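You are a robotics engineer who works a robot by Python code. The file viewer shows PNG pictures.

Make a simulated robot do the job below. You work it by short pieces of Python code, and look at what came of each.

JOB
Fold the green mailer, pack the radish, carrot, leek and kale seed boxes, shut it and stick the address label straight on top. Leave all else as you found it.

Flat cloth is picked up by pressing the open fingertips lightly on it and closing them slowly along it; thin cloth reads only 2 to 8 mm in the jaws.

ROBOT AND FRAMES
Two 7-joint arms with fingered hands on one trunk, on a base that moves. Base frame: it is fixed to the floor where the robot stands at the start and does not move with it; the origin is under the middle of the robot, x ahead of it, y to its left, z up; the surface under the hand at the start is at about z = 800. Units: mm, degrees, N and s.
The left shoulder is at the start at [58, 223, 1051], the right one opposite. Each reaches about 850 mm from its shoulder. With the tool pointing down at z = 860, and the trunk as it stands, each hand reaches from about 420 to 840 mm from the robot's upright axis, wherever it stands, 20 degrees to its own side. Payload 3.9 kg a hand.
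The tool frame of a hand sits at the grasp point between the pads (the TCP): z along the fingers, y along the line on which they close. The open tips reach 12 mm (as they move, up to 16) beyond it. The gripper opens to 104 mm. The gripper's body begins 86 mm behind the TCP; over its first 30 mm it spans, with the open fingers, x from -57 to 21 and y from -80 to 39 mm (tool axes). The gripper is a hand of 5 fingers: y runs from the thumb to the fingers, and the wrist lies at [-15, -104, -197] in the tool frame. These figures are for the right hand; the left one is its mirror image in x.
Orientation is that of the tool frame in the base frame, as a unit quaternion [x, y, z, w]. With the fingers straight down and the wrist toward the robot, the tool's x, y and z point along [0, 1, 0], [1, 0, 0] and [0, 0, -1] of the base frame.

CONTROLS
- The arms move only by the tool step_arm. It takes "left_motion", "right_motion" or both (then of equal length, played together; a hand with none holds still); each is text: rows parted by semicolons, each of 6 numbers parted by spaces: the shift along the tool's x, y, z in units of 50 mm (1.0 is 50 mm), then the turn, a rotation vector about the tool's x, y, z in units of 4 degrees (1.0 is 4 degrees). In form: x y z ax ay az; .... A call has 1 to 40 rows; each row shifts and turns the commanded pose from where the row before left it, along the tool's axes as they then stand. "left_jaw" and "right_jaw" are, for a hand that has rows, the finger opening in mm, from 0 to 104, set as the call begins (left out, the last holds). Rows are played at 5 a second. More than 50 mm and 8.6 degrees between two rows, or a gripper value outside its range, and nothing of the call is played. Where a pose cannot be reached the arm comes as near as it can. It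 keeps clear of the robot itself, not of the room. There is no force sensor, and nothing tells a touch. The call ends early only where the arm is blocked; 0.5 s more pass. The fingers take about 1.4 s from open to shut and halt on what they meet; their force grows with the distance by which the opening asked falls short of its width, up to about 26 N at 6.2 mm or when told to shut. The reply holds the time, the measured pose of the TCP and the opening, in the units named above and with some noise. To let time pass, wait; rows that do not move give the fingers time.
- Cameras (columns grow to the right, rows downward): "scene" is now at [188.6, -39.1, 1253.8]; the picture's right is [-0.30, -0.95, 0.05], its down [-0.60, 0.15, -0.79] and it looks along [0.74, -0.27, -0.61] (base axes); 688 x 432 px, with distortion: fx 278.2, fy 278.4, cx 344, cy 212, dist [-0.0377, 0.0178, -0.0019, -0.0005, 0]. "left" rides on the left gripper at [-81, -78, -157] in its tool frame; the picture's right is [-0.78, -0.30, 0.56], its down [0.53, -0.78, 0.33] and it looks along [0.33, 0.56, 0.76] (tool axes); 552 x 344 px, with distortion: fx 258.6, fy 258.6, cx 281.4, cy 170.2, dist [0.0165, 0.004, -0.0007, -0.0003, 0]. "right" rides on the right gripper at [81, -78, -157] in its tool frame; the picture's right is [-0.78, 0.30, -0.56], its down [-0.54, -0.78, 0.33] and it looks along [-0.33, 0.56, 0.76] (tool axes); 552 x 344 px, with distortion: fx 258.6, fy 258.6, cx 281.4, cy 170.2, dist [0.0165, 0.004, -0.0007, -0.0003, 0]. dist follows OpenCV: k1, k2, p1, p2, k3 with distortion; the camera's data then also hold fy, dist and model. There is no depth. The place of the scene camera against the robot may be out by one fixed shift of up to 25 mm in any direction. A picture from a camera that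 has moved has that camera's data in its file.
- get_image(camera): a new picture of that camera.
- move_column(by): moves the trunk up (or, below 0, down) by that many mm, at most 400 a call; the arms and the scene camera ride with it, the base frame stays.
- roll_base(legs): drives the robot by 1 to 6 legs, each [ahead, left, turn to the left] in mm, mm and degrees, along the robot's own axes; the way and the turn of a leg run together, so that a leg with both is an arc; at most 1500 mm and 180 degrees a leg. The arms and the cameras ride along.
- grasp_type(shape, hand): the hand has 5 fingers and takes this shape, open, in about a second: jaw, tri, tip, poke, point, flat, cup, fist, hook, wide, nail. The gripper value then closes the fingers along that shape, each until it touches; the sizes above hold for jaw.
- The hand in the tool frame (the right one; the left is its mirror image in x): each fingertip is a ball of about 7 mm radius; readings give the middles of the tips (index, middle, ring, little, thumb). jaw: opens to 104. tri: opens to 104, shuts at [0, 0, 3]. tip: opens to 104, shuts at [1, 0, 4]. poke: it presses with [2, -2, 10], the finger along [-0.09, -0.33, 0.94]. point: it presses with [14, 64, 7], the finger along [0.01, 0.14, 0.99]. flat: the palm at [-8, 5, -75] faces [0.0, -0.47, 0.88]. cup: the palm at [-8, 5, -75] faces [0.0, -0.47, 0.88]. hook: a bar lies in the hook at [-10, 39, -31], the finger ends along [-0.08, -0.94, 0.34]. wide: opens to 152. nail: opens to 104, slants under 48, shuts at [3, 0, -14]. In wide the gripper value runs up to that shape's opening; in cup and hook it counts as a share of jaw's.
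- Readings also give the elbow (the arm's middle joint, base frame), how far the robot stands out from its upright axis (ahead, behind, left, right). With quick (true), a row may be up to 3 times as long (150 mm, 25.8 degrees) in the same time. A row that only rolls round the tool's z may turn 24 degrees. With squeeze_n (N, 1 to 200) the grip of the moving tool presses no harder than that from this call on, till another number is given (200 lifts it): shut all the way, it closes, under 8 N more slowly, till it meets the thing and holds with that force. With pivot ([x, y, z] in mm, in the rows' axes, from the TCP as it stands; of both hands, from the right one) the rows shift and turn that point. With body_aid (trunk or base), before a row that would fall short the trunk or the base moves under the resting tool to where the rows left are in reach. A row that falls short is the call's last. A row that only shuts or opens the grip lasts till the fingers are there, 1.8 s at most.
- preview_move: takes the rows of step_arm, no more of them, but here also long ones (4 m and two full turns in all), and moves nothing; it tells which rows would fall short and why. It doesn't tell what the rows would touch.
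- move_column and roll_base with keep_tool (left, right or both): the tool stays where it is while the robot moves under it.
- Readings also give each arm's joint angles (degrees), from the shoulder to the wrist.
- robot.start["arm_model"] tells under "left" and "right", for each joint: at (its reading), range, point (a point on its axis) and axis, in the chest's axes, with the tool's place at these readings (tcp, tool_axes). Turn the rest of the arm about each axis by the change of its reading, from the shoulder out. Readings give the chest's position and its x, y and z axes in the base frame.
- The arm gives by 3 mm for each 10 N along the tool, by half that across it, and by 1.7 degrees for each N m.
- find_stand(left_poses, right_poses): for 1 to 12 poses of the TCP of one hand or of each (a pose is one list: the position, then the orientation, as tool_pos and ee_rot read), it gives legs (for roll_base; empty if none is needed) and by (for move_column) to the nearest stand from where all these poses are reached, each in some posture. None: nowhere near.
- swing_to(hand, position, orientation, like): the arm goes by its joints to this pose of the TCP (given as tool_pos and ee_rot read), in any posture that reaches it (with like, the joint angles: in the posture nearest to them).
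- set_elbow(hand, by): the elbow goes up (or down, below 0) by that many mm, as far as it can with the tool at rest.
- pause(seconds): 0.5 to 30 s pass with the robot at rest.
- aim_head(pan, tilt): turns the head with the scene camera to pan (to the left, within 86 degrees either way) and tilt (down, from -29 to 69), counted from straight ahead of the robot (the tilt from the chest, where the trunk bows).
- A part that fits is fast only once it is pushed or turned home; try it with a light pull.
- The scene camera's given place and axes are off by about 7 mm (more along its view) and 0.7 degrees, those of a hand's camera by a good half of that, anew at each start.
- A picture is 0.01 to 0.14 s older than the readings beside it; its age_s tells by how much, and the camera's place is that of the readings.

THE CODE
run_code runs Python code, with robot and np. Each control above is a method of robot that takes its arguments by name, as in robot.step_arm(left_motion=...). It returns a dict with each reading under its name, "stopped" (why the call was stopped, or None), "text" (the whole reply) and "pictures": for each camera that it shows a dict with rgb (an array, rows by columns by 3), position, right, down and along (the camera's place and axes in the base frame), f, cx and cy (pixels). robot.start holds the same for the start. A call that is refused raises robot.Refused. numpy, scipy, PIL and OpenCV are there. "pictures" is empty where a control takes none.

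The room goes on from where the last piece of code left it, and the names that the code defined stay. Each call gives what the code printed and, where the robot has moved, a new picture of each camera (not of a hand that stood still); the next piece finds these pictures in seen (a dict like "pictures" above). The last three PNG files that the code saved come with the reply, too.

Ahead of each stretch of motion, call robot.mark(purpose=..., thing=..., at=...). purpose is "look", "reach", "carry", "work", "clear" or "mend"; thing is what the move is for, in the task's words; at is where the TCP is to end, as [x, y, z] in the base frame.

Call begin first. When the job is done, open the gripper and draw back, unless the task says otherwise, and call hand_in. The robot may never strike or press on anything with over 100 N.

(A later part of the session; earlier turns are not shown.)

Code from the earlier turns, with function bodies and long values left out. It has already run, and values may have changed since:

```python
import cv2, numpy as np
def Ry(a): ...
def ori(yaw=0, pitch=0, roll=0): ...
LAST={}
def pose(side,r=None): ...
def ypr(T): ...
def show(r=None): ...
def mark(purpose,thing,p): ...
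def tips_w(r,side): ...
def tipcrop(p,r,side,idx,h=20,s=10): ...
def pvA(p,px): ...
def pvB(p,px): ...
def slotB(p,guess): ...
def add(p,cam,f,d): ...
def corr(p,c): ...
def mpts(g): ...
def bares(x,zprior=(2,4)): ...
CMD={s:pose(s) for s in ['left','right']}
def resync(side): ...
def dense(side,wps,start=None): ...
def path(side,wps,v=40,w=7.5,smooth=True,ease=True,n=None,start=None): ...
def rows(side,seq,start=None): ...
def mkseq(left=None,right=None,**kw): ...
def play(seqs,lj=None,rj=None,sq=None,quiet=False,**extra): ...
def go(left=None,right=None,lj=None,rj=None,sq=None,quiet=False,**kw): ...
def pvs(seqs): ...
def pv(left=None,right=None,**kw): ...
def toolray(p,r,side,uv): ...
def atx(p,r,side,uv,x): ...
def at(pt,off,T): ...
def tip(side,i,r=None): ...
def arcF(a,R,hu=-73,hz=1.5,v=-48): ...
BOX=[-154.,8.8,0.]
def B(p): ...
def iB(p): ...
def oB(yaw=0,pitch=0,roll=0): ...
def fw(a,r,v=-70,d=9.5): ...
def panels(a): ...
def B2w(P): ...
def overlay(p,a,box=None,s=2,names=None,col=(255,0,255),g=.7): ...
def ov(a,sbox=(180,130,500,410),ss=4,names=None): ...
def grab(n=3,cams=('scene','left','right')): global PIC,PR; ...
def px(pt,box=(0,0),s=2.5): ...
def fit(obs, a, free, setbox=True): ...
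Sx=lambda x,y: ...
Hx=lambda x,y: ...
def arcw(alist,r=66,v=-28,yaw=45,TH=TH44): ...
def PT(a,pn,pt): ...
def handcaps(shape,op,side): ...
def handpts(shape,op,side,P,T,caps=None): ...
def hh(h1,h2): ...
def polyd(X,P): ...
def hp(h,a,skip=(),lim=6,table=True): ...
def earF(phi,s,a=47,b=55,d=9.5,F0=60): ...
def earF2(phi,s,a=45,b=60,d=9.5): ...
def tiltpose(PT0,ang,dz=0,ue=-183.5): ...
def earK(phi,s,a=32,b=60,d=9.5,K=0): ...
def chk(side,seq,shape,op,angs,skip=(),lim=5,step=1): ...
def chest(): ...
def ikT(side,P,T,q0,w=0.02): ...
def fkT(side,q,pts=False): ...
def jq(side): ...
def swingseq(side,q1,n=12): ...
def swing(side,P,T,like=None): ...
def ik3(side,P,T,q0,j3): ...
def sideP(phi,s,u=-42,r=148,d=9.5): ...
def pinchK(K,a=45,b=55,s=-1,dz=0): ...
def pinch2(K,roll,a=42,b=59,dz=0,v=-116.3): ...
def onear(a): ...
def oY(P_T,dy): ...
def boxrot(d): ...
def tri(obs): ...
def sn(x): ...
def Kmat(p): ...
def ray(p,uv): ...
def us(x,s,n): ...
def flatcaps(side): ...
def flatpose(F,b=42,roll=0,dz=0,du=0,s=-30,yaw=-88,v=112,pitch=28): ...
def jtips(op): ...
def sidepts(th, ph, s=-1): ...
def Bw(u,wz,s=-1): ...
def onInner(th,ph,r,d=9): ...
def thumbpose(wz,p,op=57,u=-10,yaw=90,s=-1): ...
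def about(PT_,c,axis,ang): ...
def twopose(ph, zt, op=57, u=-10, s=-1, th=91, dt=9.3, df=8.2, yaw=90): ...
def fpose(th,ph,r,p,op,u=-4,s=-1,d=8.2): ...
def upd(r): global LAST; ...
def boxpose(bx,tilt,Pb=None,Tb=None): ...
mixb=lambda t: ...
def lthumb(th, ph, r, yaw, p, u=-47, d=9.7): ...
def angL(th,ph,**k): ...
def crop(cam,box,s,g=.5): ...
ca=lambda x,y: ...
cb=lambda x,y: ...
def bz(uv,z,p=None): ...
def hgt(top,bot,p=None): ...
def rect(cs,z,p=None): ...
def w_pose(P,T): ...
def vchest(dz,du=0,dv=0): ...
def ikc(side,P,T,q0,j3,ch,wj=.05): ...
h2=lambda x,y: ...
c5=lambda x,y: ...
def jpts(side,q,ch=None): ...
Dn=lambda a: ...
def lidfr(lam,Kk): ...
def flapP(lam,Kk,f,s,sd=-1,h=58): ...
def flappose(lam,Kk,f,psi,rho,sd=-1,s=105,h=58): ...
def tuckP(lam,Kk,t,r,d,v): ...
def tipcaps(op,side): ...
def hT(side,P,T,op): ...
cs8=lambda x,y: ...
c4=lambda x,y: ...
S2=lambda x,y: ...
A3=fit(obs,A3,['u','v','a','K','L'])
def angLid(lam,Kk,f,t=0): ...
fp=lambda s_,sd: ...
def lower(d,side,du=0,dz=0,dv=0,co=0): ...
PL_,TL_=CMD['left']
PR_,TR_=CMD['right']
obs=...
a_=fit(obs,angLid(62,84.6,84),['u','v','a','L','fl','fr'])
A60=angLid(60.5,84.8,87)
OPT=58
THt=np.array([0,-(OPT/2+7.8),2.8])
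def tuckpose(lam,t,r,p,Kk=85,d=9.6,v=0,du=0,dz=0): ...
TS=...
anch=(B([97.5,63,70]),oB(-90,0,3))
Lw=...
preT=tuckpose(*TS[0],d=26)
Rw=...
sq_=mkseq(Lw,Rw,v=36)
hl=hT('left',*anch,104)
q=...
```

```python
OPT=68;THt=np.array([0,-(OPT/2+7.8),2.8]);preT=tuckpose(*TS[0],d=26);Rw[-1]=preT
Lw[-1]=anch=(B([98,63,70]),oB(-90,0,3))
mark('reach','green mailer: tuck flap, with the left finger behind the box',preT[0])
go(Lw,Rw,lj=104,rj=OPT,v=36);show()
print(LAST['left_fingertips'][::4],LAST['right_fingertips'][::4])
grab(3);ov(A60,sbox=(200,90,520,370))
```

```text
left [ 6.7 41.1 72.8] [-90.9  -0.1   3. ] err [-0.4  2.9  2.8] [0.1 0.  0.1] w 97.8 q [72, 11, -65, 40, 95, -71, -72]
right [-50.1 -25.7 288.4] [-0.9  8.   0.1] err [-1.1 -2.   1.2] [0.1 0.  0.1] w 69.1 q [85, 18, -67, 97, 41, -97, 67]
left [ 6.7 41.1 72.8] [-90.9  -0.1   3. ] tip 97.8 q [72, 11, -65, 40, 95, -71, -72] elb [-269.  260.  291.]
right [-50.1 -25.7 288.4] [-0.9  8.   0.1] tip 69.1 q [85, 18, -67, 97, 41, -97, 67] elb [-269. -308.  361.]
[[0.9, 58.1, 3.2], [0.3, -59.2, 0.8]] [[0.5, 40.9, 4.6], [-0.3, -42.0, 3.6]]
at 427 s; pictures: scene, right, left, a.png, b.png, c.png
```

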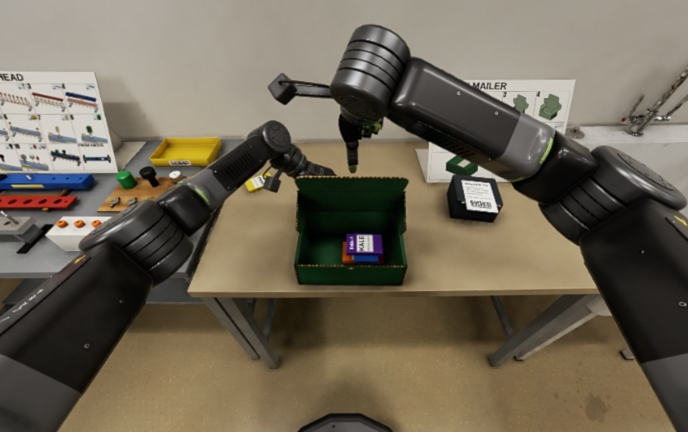

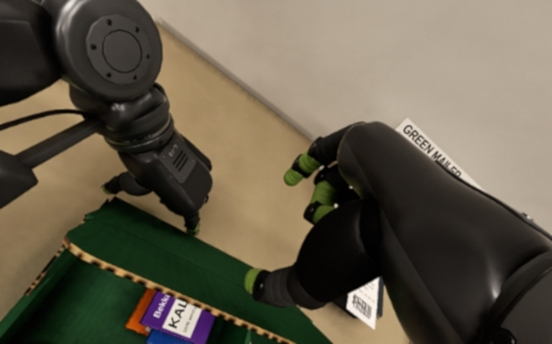

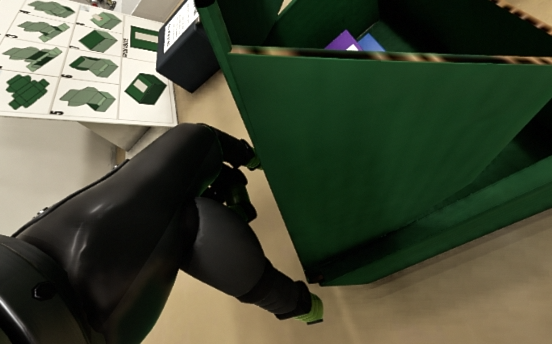

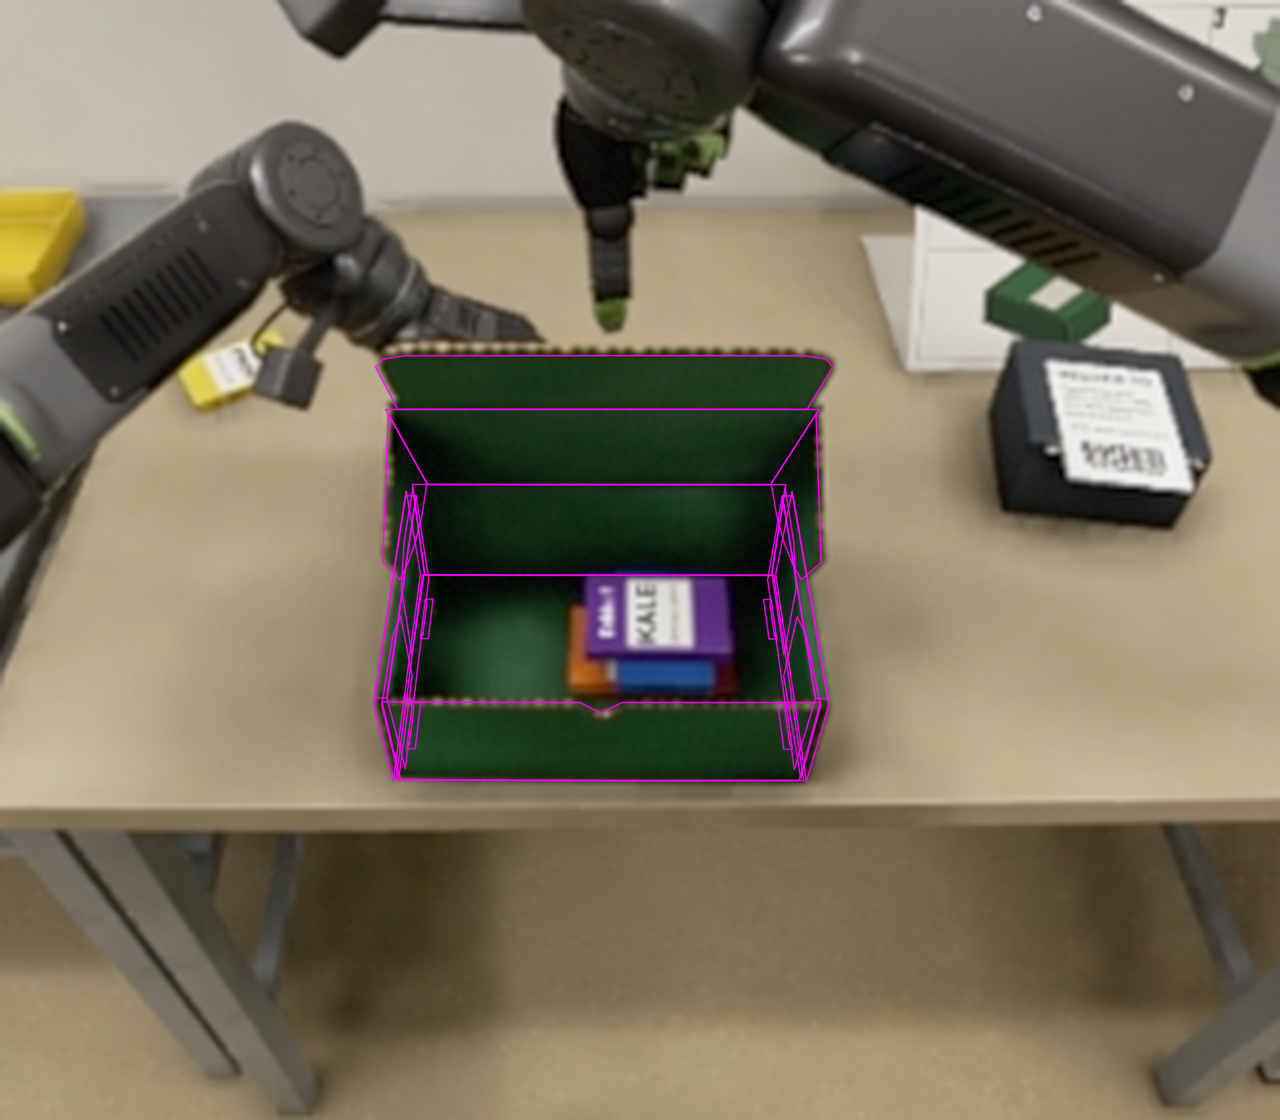

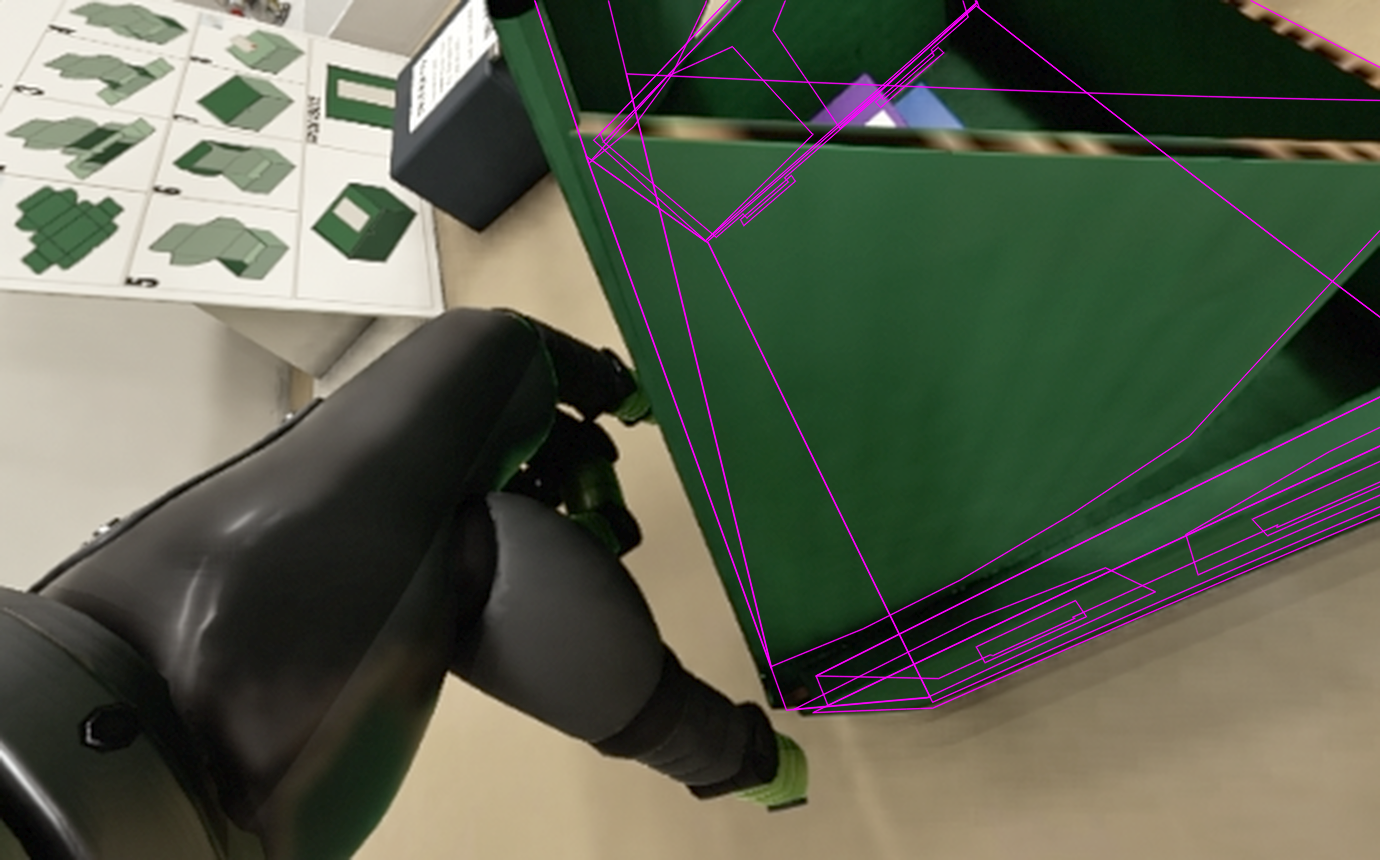

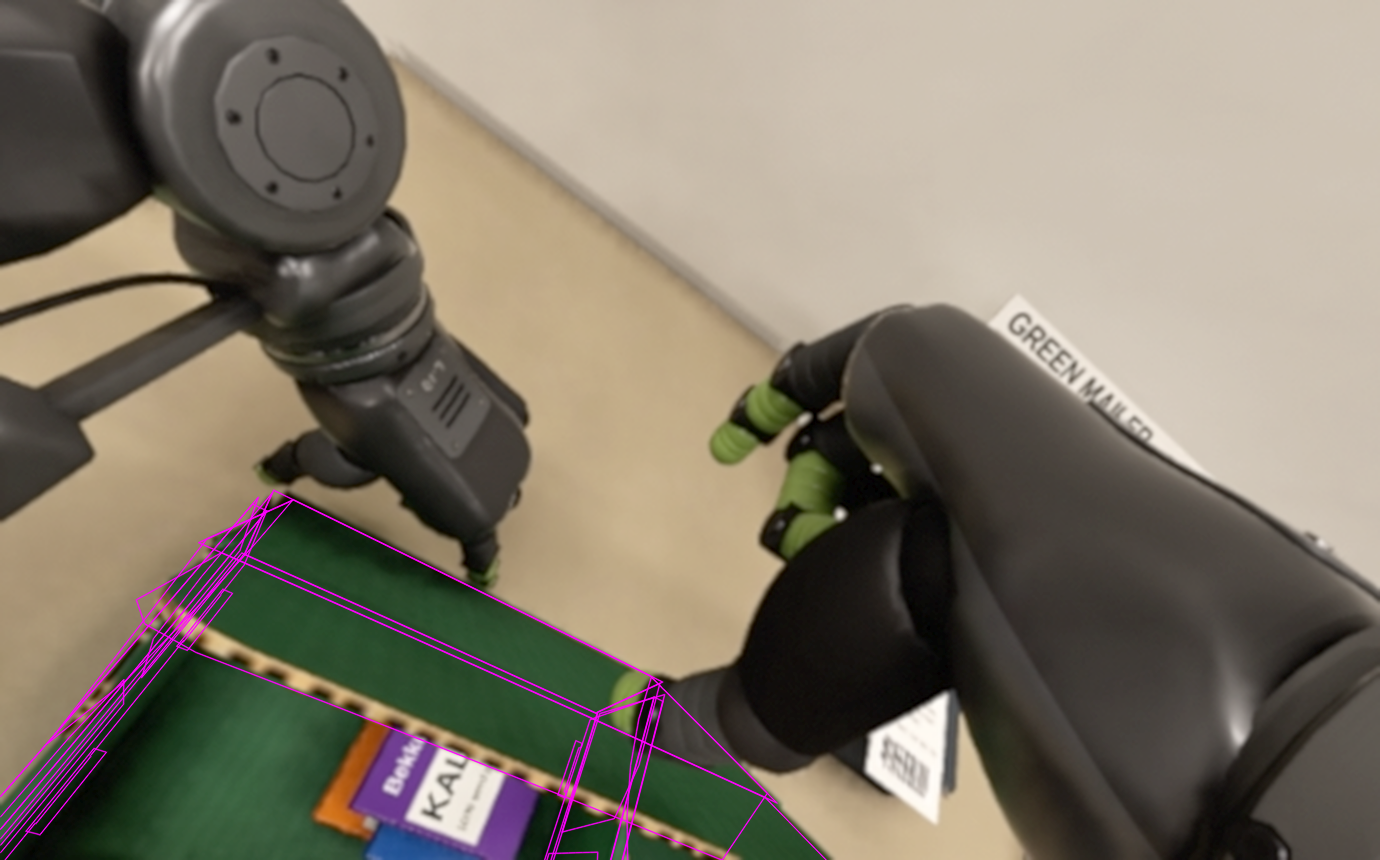

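```python
TS=[(61.3,0,62,8,0),(52,6,61,12,0),(44,14,60,17,0),(38,26,58.5,22,0),(36,45,56.5,28,1),(35,65,54.5,33,3),(34,85,52.5,37,5)]
tp=lambda s_,Kk=85,**k: tuckpose(s_[0],s_[1],s_[2],s_[3],Kk,v=1.5,du=s_[4],**k)
sr=path('right',[tp(s_) for s_ in TS],v=13,w=4)
sl=path('left',[(CMD['left'][0]+[-2.5,0,-6],CMD['left'][1])],n=3)
mark('work','green mailer: fold the tuck flap and lower the lid',sr[-1][0])
play({'left':sl,'right':sr})
print(LAST['left_fingertips'][::4],LAST['right_fingertips'][::4])
BOX[0]+=4
grab(3);ov(angLid(34,85,87,85),sbox=(200,90,520,370));BOX[0]-=4
```

```text
left [ 4.2 39.5 64.2] [-90.9  -0.1   3. ] err [-0.4  1.2  0.2] [0.1 0.  0.1] w 98.1 q [72, 11, -68, 40, 98, -70, -73]
right [-137.4  -23.2  159.6] [-1.  37.1 -0.2] err [-1.2 -2.5  1.7] [-0.1 -0.1 -0.1] w 67.2 q [69, 22, -97, 123, -10, -102, 95]
[[-1.3, 58.2, 2.0], [0.3, -59.2, 0.8]] [[0.5, 40.9, 4.6], [1.1, -41.8, 3.0]]
at 431 s; pictures: scene, right, left, a.png, b.png, c.png
```

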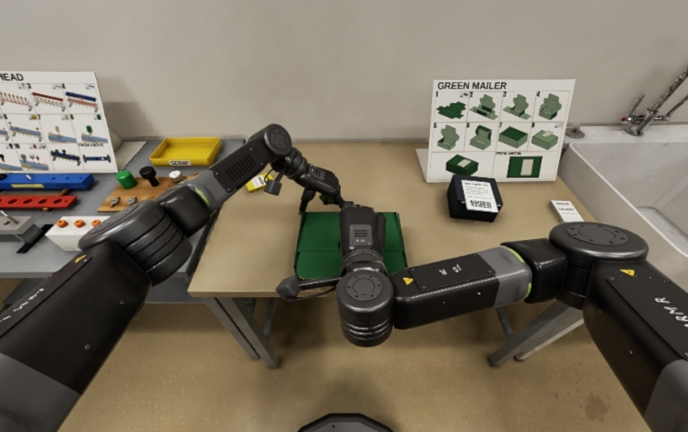

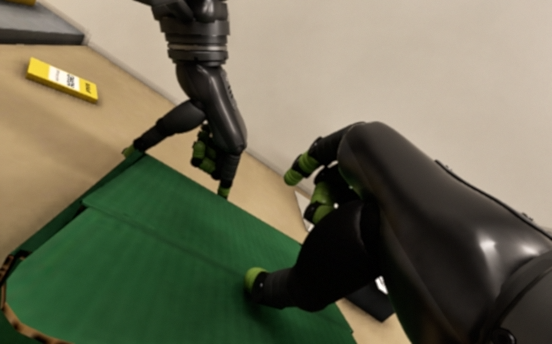

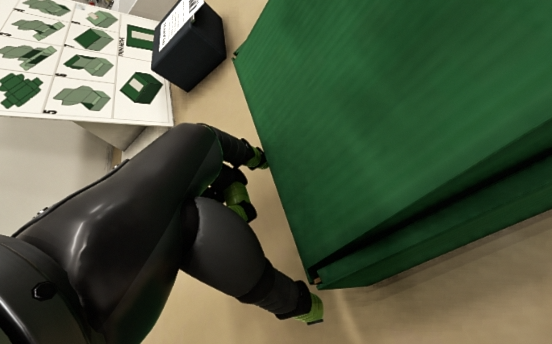

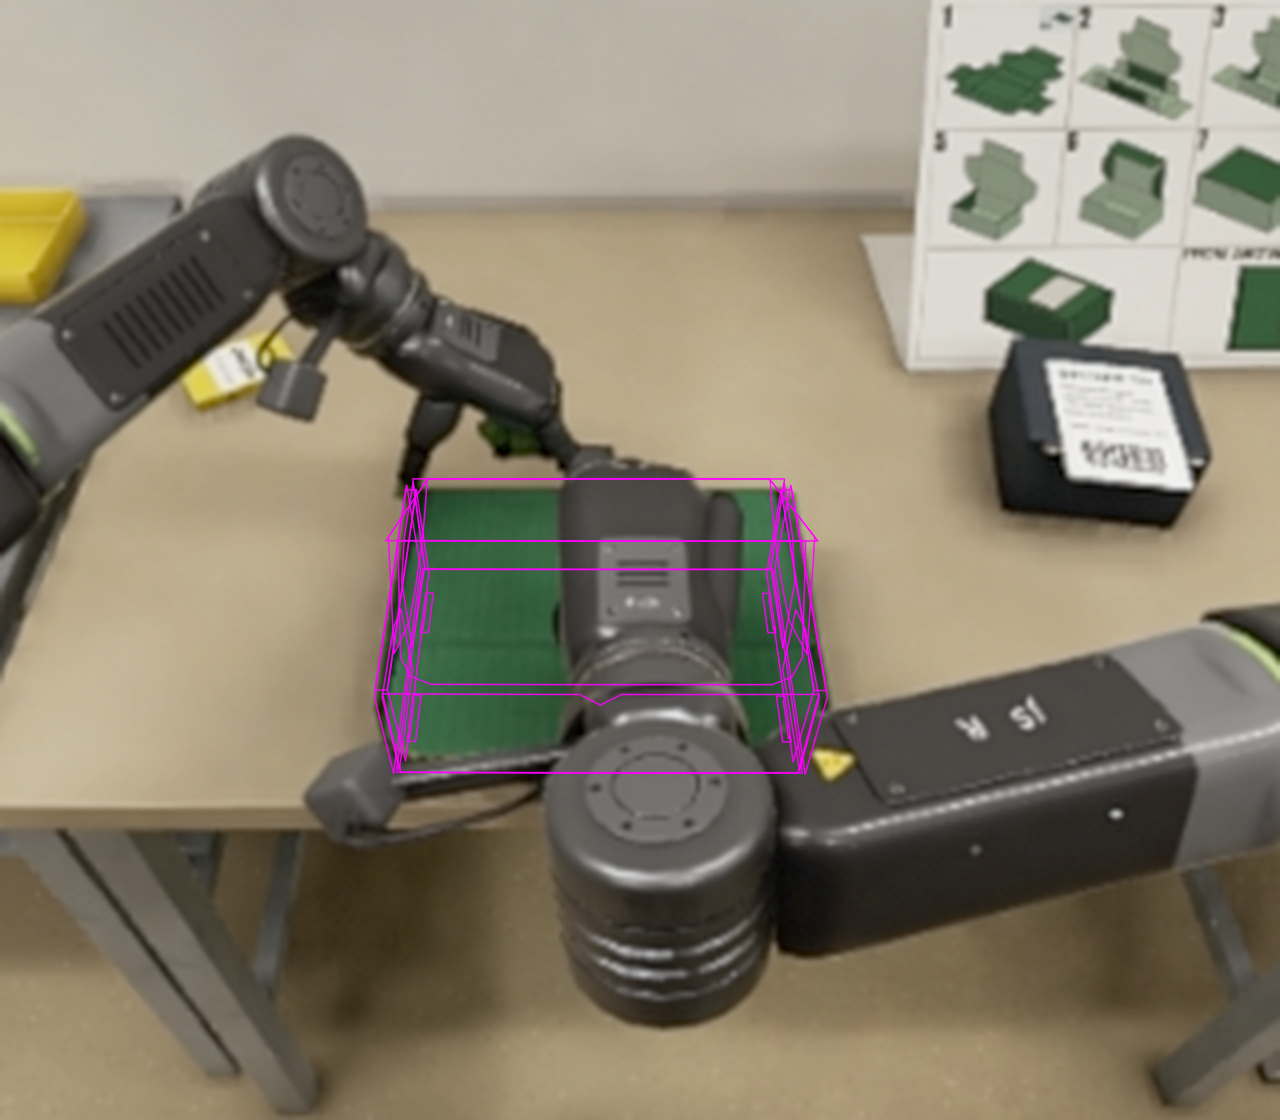

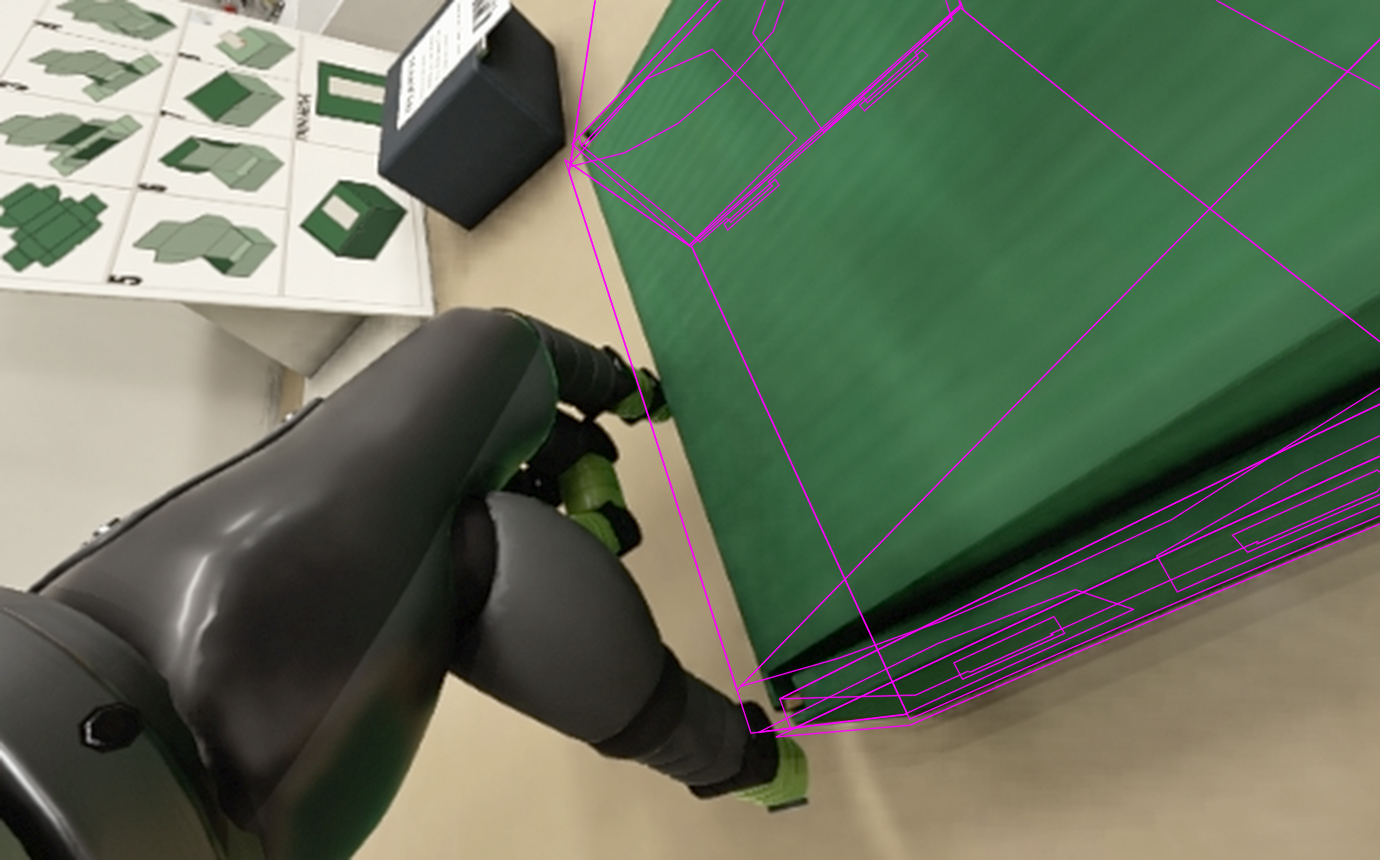

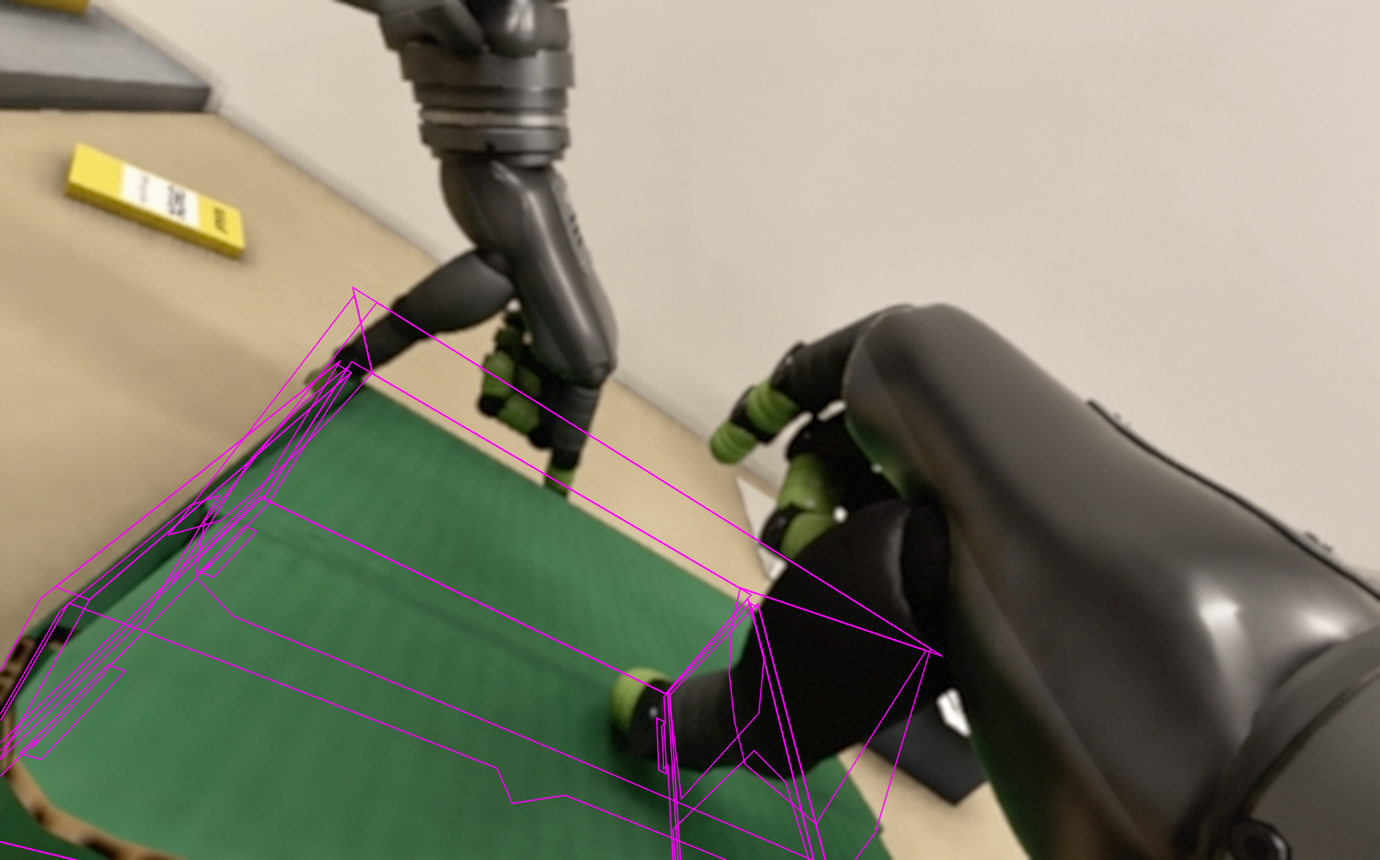

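```python
import inspect
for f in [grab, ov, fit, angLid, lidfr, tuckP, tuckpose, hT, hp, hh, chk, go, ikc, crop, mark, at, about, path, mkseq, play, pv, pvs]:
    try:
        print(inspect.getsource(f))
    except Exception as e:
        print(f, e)
```

```text
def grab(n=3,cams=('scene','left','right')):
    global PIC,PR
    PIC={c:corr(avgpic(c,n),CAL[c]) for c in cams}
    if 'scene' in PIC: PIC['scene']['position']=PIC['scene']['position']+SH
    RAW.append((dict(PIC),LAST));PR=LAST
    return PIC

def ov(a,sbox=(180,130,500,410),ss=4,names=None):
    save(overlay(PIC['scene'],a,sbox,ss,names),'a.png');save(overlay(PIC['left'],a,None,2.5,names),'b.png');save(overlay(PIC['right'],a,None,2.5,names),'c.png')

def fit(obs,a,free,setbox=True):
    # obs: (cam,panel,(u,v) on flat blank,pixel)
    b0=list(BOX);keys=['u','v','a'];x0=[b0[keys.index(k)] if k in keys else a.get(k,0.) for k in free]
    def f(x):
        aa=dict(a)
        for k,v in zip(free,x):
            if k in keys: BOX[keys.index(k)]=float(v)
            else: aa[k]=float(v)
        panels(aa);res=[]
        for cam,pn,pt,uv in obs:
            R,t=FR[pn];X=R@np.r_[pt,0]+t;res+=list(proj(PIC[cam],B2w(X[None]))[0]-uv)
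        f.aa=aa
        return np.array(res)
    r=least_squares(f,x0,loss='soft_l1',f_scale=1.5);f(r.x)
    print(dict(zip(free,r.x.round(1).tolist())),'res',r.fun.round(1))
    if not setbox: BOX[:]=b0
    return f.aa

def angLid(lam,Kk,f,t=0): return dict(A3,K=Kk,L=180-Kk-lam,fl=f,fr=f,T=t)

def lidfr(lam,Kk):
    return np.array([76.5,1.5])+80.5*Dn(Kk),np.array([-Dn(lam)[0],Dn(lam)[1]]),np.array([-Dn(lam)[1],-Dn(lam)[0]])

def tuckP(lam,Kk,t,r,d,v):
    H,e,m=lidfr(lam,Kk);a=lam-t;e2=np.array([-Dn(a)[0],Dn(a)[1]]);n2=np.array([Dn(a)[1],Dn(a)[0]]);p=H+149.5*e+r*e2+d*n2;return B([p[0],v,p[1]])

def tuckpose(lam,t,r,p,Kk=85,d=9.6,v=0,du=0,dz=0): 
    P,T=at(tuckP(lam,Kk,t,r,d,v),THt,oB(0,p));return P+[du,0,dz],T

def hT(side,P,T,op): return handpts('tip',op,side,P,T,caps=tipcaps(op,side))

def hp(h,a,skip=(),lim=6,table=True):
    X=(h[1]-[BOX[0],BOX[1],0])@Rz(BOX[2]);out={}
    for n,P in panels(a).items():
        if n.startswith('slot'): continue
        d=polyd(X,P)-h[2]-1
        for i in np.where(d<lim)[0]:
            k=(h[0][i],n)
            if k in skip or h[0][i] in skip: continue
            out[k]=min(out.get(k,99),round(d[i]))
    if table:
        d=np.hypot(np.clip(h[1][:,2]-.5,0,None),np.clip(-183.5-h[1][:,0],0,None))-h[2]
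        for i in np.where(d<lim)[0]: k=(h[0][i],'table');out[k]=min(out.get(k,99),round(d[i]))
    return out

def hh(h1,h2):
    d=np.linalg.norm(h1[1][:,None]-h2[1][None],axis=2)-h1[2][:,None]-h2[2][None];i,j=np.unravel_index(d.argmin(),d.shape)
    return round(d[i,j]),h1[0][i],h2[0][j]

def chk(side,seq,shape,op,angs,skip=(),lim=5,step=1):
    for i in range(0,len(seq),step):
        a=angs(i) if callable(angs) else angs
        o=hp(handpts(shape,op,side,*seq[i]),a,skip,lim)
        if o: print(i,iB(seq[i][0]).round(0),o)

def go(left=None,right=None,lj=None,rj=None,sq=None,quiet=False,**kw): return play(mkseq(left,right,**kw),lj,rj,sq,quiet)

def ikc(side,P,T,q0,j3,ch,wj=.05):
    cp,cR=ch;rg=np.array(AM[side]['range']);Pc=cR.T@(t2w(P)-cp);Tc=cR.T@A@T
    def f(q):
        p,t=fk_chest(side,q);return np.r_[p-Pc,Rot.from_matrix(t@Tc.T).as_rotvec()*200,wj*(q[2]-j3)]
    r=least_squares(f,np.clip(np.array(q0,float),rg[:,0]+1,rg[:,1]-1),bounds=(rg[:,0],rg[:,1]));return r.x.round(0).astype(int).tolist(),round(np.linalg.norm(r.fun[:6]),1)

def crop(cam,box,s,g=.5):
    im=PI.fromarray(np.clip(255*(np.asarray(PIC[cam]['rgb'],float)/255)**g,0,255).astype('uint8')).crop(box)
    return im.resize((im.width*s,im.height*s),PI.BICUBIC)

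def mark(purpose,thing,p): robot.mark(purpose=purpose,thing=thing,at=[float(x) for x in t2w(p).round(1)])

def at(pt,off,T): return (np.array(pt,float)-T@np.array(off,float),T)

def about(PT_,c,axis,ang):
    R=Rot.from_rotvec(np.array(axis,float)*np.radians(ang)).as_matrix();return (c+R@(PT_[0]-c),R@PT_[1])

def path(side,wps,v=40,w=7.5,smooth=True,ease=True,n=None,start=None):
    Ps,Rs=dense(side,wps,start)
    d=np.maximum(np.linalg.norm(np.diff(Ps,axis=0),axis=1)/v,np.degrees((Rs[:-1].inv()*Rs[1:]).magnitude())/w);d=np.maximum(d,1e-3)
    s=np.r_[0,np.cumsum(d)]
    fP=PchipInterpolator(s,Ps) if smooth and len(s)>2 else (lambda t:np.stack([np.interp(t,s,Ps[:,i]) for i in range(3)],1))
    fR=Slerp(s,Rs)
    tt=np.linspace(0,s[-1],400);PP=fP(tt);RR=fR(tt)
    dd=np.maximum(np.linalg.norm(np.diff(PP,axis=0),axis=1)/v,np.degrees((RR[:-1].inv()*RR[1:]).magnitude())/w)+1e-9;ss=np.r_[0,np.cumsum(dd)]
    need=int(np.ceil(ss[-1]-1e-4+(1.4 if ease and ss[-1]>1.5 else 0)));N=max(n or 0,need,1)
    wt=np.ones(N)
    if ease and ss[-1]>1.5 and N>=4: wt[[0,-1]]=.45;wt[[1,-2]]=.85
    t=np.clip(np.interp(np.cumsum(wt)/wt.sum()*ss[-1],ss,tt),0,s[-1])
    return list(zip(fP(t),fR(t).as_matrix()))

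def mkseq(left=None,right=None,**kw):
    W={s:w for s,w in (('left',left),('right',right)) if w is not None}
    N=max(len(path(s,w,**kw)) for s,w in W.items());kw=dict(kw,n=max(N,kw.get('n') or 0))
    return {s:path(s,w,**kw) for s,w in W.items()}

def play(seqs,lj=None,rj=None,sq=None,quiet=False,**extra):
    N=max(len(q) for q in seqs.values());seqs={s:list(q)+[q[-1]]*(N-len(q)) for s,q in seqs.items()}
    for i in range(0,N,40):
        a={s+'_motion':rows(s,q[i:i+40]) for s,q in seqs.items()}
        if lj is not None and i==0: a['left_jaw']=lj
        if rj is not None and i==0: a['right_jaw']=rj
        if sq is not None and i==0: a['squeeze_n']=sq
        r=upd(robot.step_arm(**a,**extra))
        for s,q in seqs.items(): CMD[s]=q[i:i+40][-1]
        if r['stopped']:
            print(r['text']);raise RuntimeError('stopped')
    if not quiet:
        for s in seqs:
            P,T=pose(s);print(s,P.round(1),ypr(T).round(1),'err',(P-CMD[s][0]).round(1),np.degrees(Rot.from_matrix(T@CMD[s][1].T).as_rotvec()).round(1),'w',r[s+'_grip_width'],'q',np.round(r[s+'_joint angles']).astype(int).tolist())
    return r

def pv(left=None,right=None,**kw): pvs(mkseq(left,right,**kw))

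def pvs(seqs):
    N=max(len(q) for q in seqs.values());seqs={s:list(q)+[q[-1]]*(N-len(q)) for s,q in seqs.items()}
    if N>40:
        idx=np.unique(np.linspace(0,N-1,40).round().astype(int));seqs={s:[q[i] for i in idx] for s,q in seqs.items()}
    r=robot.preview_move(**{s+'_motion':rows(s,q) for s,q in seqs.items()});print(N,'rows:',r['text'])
at 431 s; pictures: none, as the robot has not moved
```

```python
grab(3)
crop('scene',(180,60,540,380),3,0.7).save('a.png')
crop('left',(0,0,552,344),2,0.7).save('b.png')
crop('right',(0,0,552,344),2,0.7).save('c.png')
show()
print(A3, BOX)
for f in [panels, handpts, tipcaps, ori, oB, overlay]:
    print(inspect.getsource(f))
```

```text
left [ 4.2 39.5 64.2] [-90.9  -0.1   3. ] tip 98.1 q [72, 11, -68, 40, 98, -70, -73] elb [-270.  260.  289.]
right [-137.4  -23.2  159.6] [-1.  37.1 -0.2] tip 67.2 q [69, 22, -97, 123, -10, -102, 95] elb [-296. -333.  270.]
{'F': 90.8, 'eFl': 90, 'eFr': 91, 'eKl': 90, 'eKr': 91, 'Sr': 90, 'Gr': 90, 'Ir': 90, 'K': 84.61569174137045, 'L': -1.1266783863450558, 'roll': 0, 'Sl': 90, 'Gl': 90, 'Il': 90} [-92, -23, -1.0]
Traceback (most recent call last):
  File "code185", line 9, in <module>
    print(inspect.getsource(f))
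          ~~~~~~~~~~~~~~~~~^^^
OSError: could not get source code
at 431 s; pictures: a.png, b.png, c.png
```

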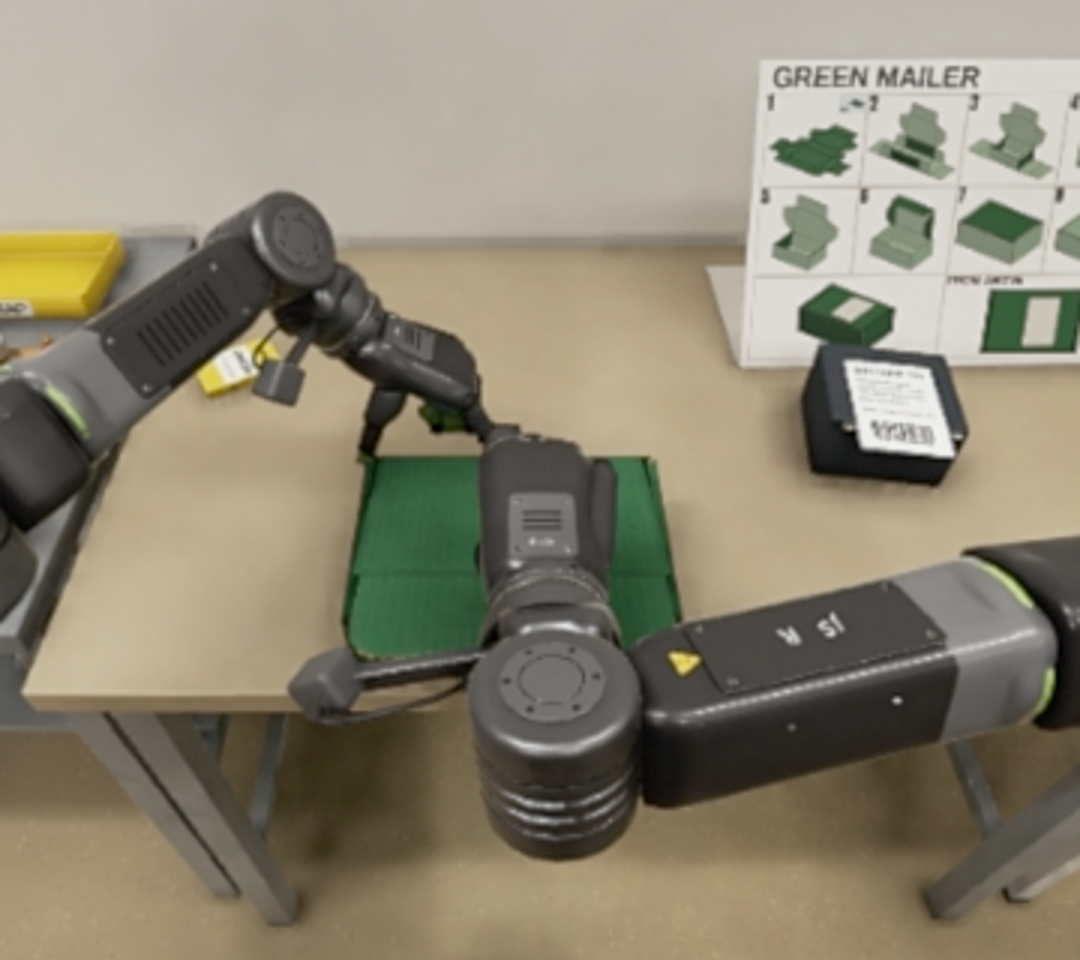

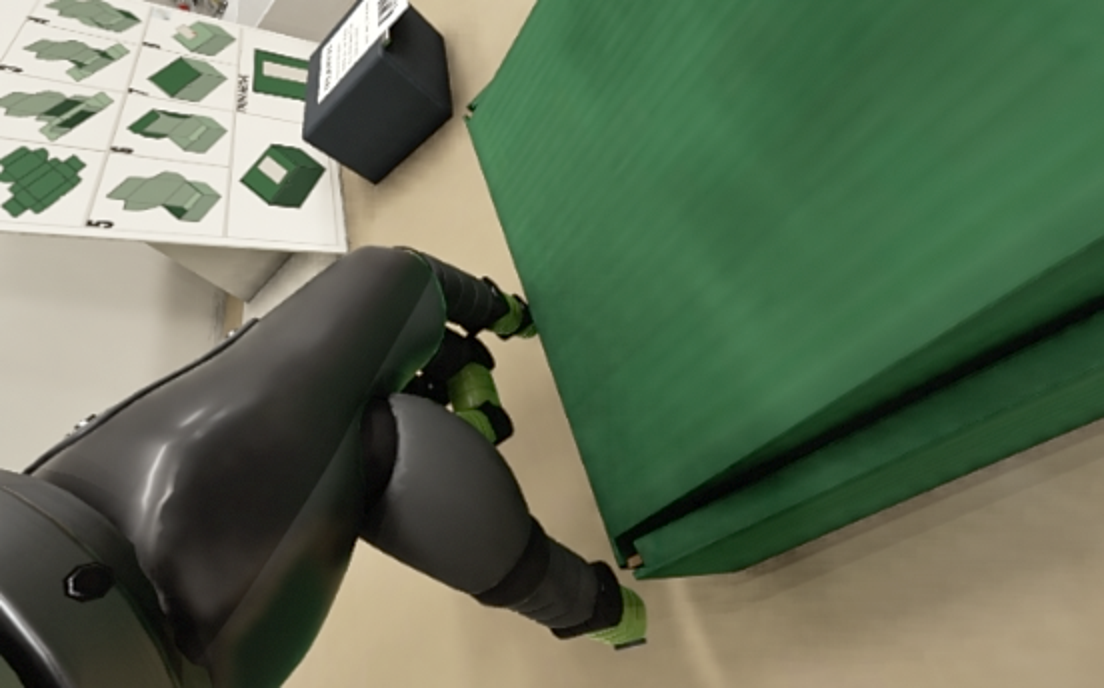

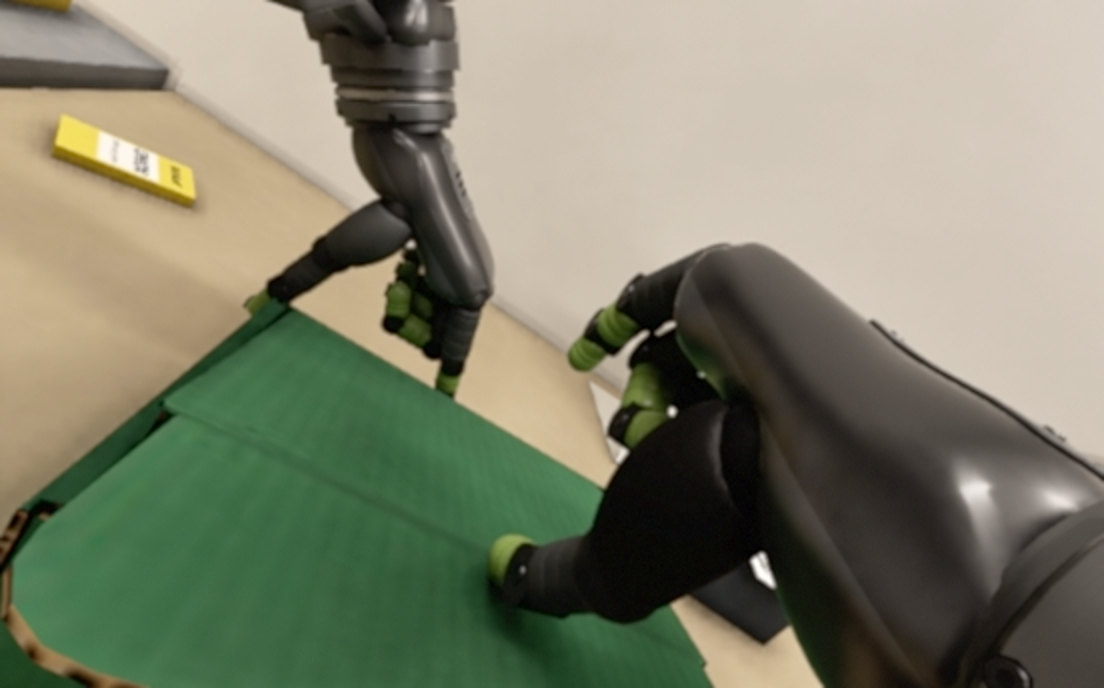

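```python
a=angLid(15,88,87,5)
ov(a,sbox=(260,170,440,310),ss=6)
print({k:np.round(v,1).tolist() for k,v in panels(a).items() if k in('L','T','K','F','fl','fr')})
print(panels(a).keys())
h=hT('right',np.zeros(3),np.eye(3),68)
print(len(h[0]))
import collections
d=collections.defaultdict(list)
for n,p,r in zip(*h): d[n].append((p,r))
for n,l in d.items(): print(n,len(l),np.round(l[0][0]),round(l[0][1],1),np.round(l[-1][0]),round(l[-1][1],1))
```

```text
{'F': [[-76.5, -115.4, 1.5], [-75.4, -115.4, 82.0], [-75.4, -11.0, 82.0], [-75.5, 0.0, 72.0], [-75.4, 11.0, 82.0], [-75.4, 115.4, 82.0], [-76.5, 115.4, 1.5]], 'K': [[76.5, -116.5, 1.5], [79.3, -116.5, 82.0], [79.3, 116.5, 82.0], [76.5, 116.5, 1.5]], 'L': [[79.3, -107.0, 82.0], [-65.1, -107.0, 120.6], [-65.1, 107.0, 120.6], [79.3, 107.0, 82.0]], 'T': [[-65.1, -101.0, 120.6], [-123.7, -101.0, 131.0], [-133.5, -96.0, 132.7], [-137.5, -86.0, 133.4], [-137.5, 86.0, 133.4], [-133.5, 96.0, 132.7], [-123.7, 101.0, 131.0], [-65.1, 101.0, 120.6]], 'fl': [[76.9, 107.0, 82.6], [63.0, 108.2, 63.6], [43.3, 109.2, 48.2], [19.6, 110.1, 36.9], [-2.8, 110.7, 30.5], [-54.0, 110.7, 44.3], [-57.9, 107.0, 118.7]], 'fr': [[76.9, -107.0, 82.6], [63.0, -108.2, 63.6], [43.3, -109.2, 48.2], [19.6, -110.1, 36.9], [-2.8, -110.7, 30.5], [-54.0, -110.7, 44.3], [-57.9, -107.0, 118.7]]}
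dict_keys(['base', 'F', 'K', 'L', 'T', 'eFl', 'eKl', 'fl', 'Sl', 'Gl', 'Il', 'slotl1', 'slotl-1', 'eFr', 'eKr', 'fr', 'Sr', 'Gr', 'Ir', 'slotr1', 'slotr-1'])
188
wrist 1 [ -15. -104. -197.] 50.0 [ -15. -104. -197.] 50.0
flange 14 [ -15. -100. -192.] 33.0 [ -15.  -60. -138.] 33.0
palm 49 [  -3.  -45. -120.] 16.0 [-41.  20. -82.] 16.0
cam 1 [  84.  -83. -164.] 24.0 [  84.  -83. -164.] 24.0
brk 16 [  81.  -82. -163.] 8.0 [   5.  -80. -165.] 8.0
cable 11 [  84. -100. -185.] 6.0 [  40. -125. -205.] 6.0
mid 19 [ -9.  22. -76.] 9.0 [ -9.  -3. -47.] 7.0
ring 18 [-25.  22. -78.] 9.0 [-25.  -3. -54.] 7.0
lit 17 [-39.  22. -80.] 9.0 [-39.  -3. -62.] 7.0
idx 15 [  5.  22. -76.] 9.0 [  1.  46. -14.] 8.0
idxT 4 [  1.  46. -14.] 7.0 [ 0. 41.  4.] 7.0
th 18 [  0. -35. -95.] 14.0 [  0. -47. -18.] 10.0
thT 5 [  0. -47. -18.] 8.5 [  0. -42.   3.] 8.5
at 431 s; pictures: a.png, b.png, c.png
```

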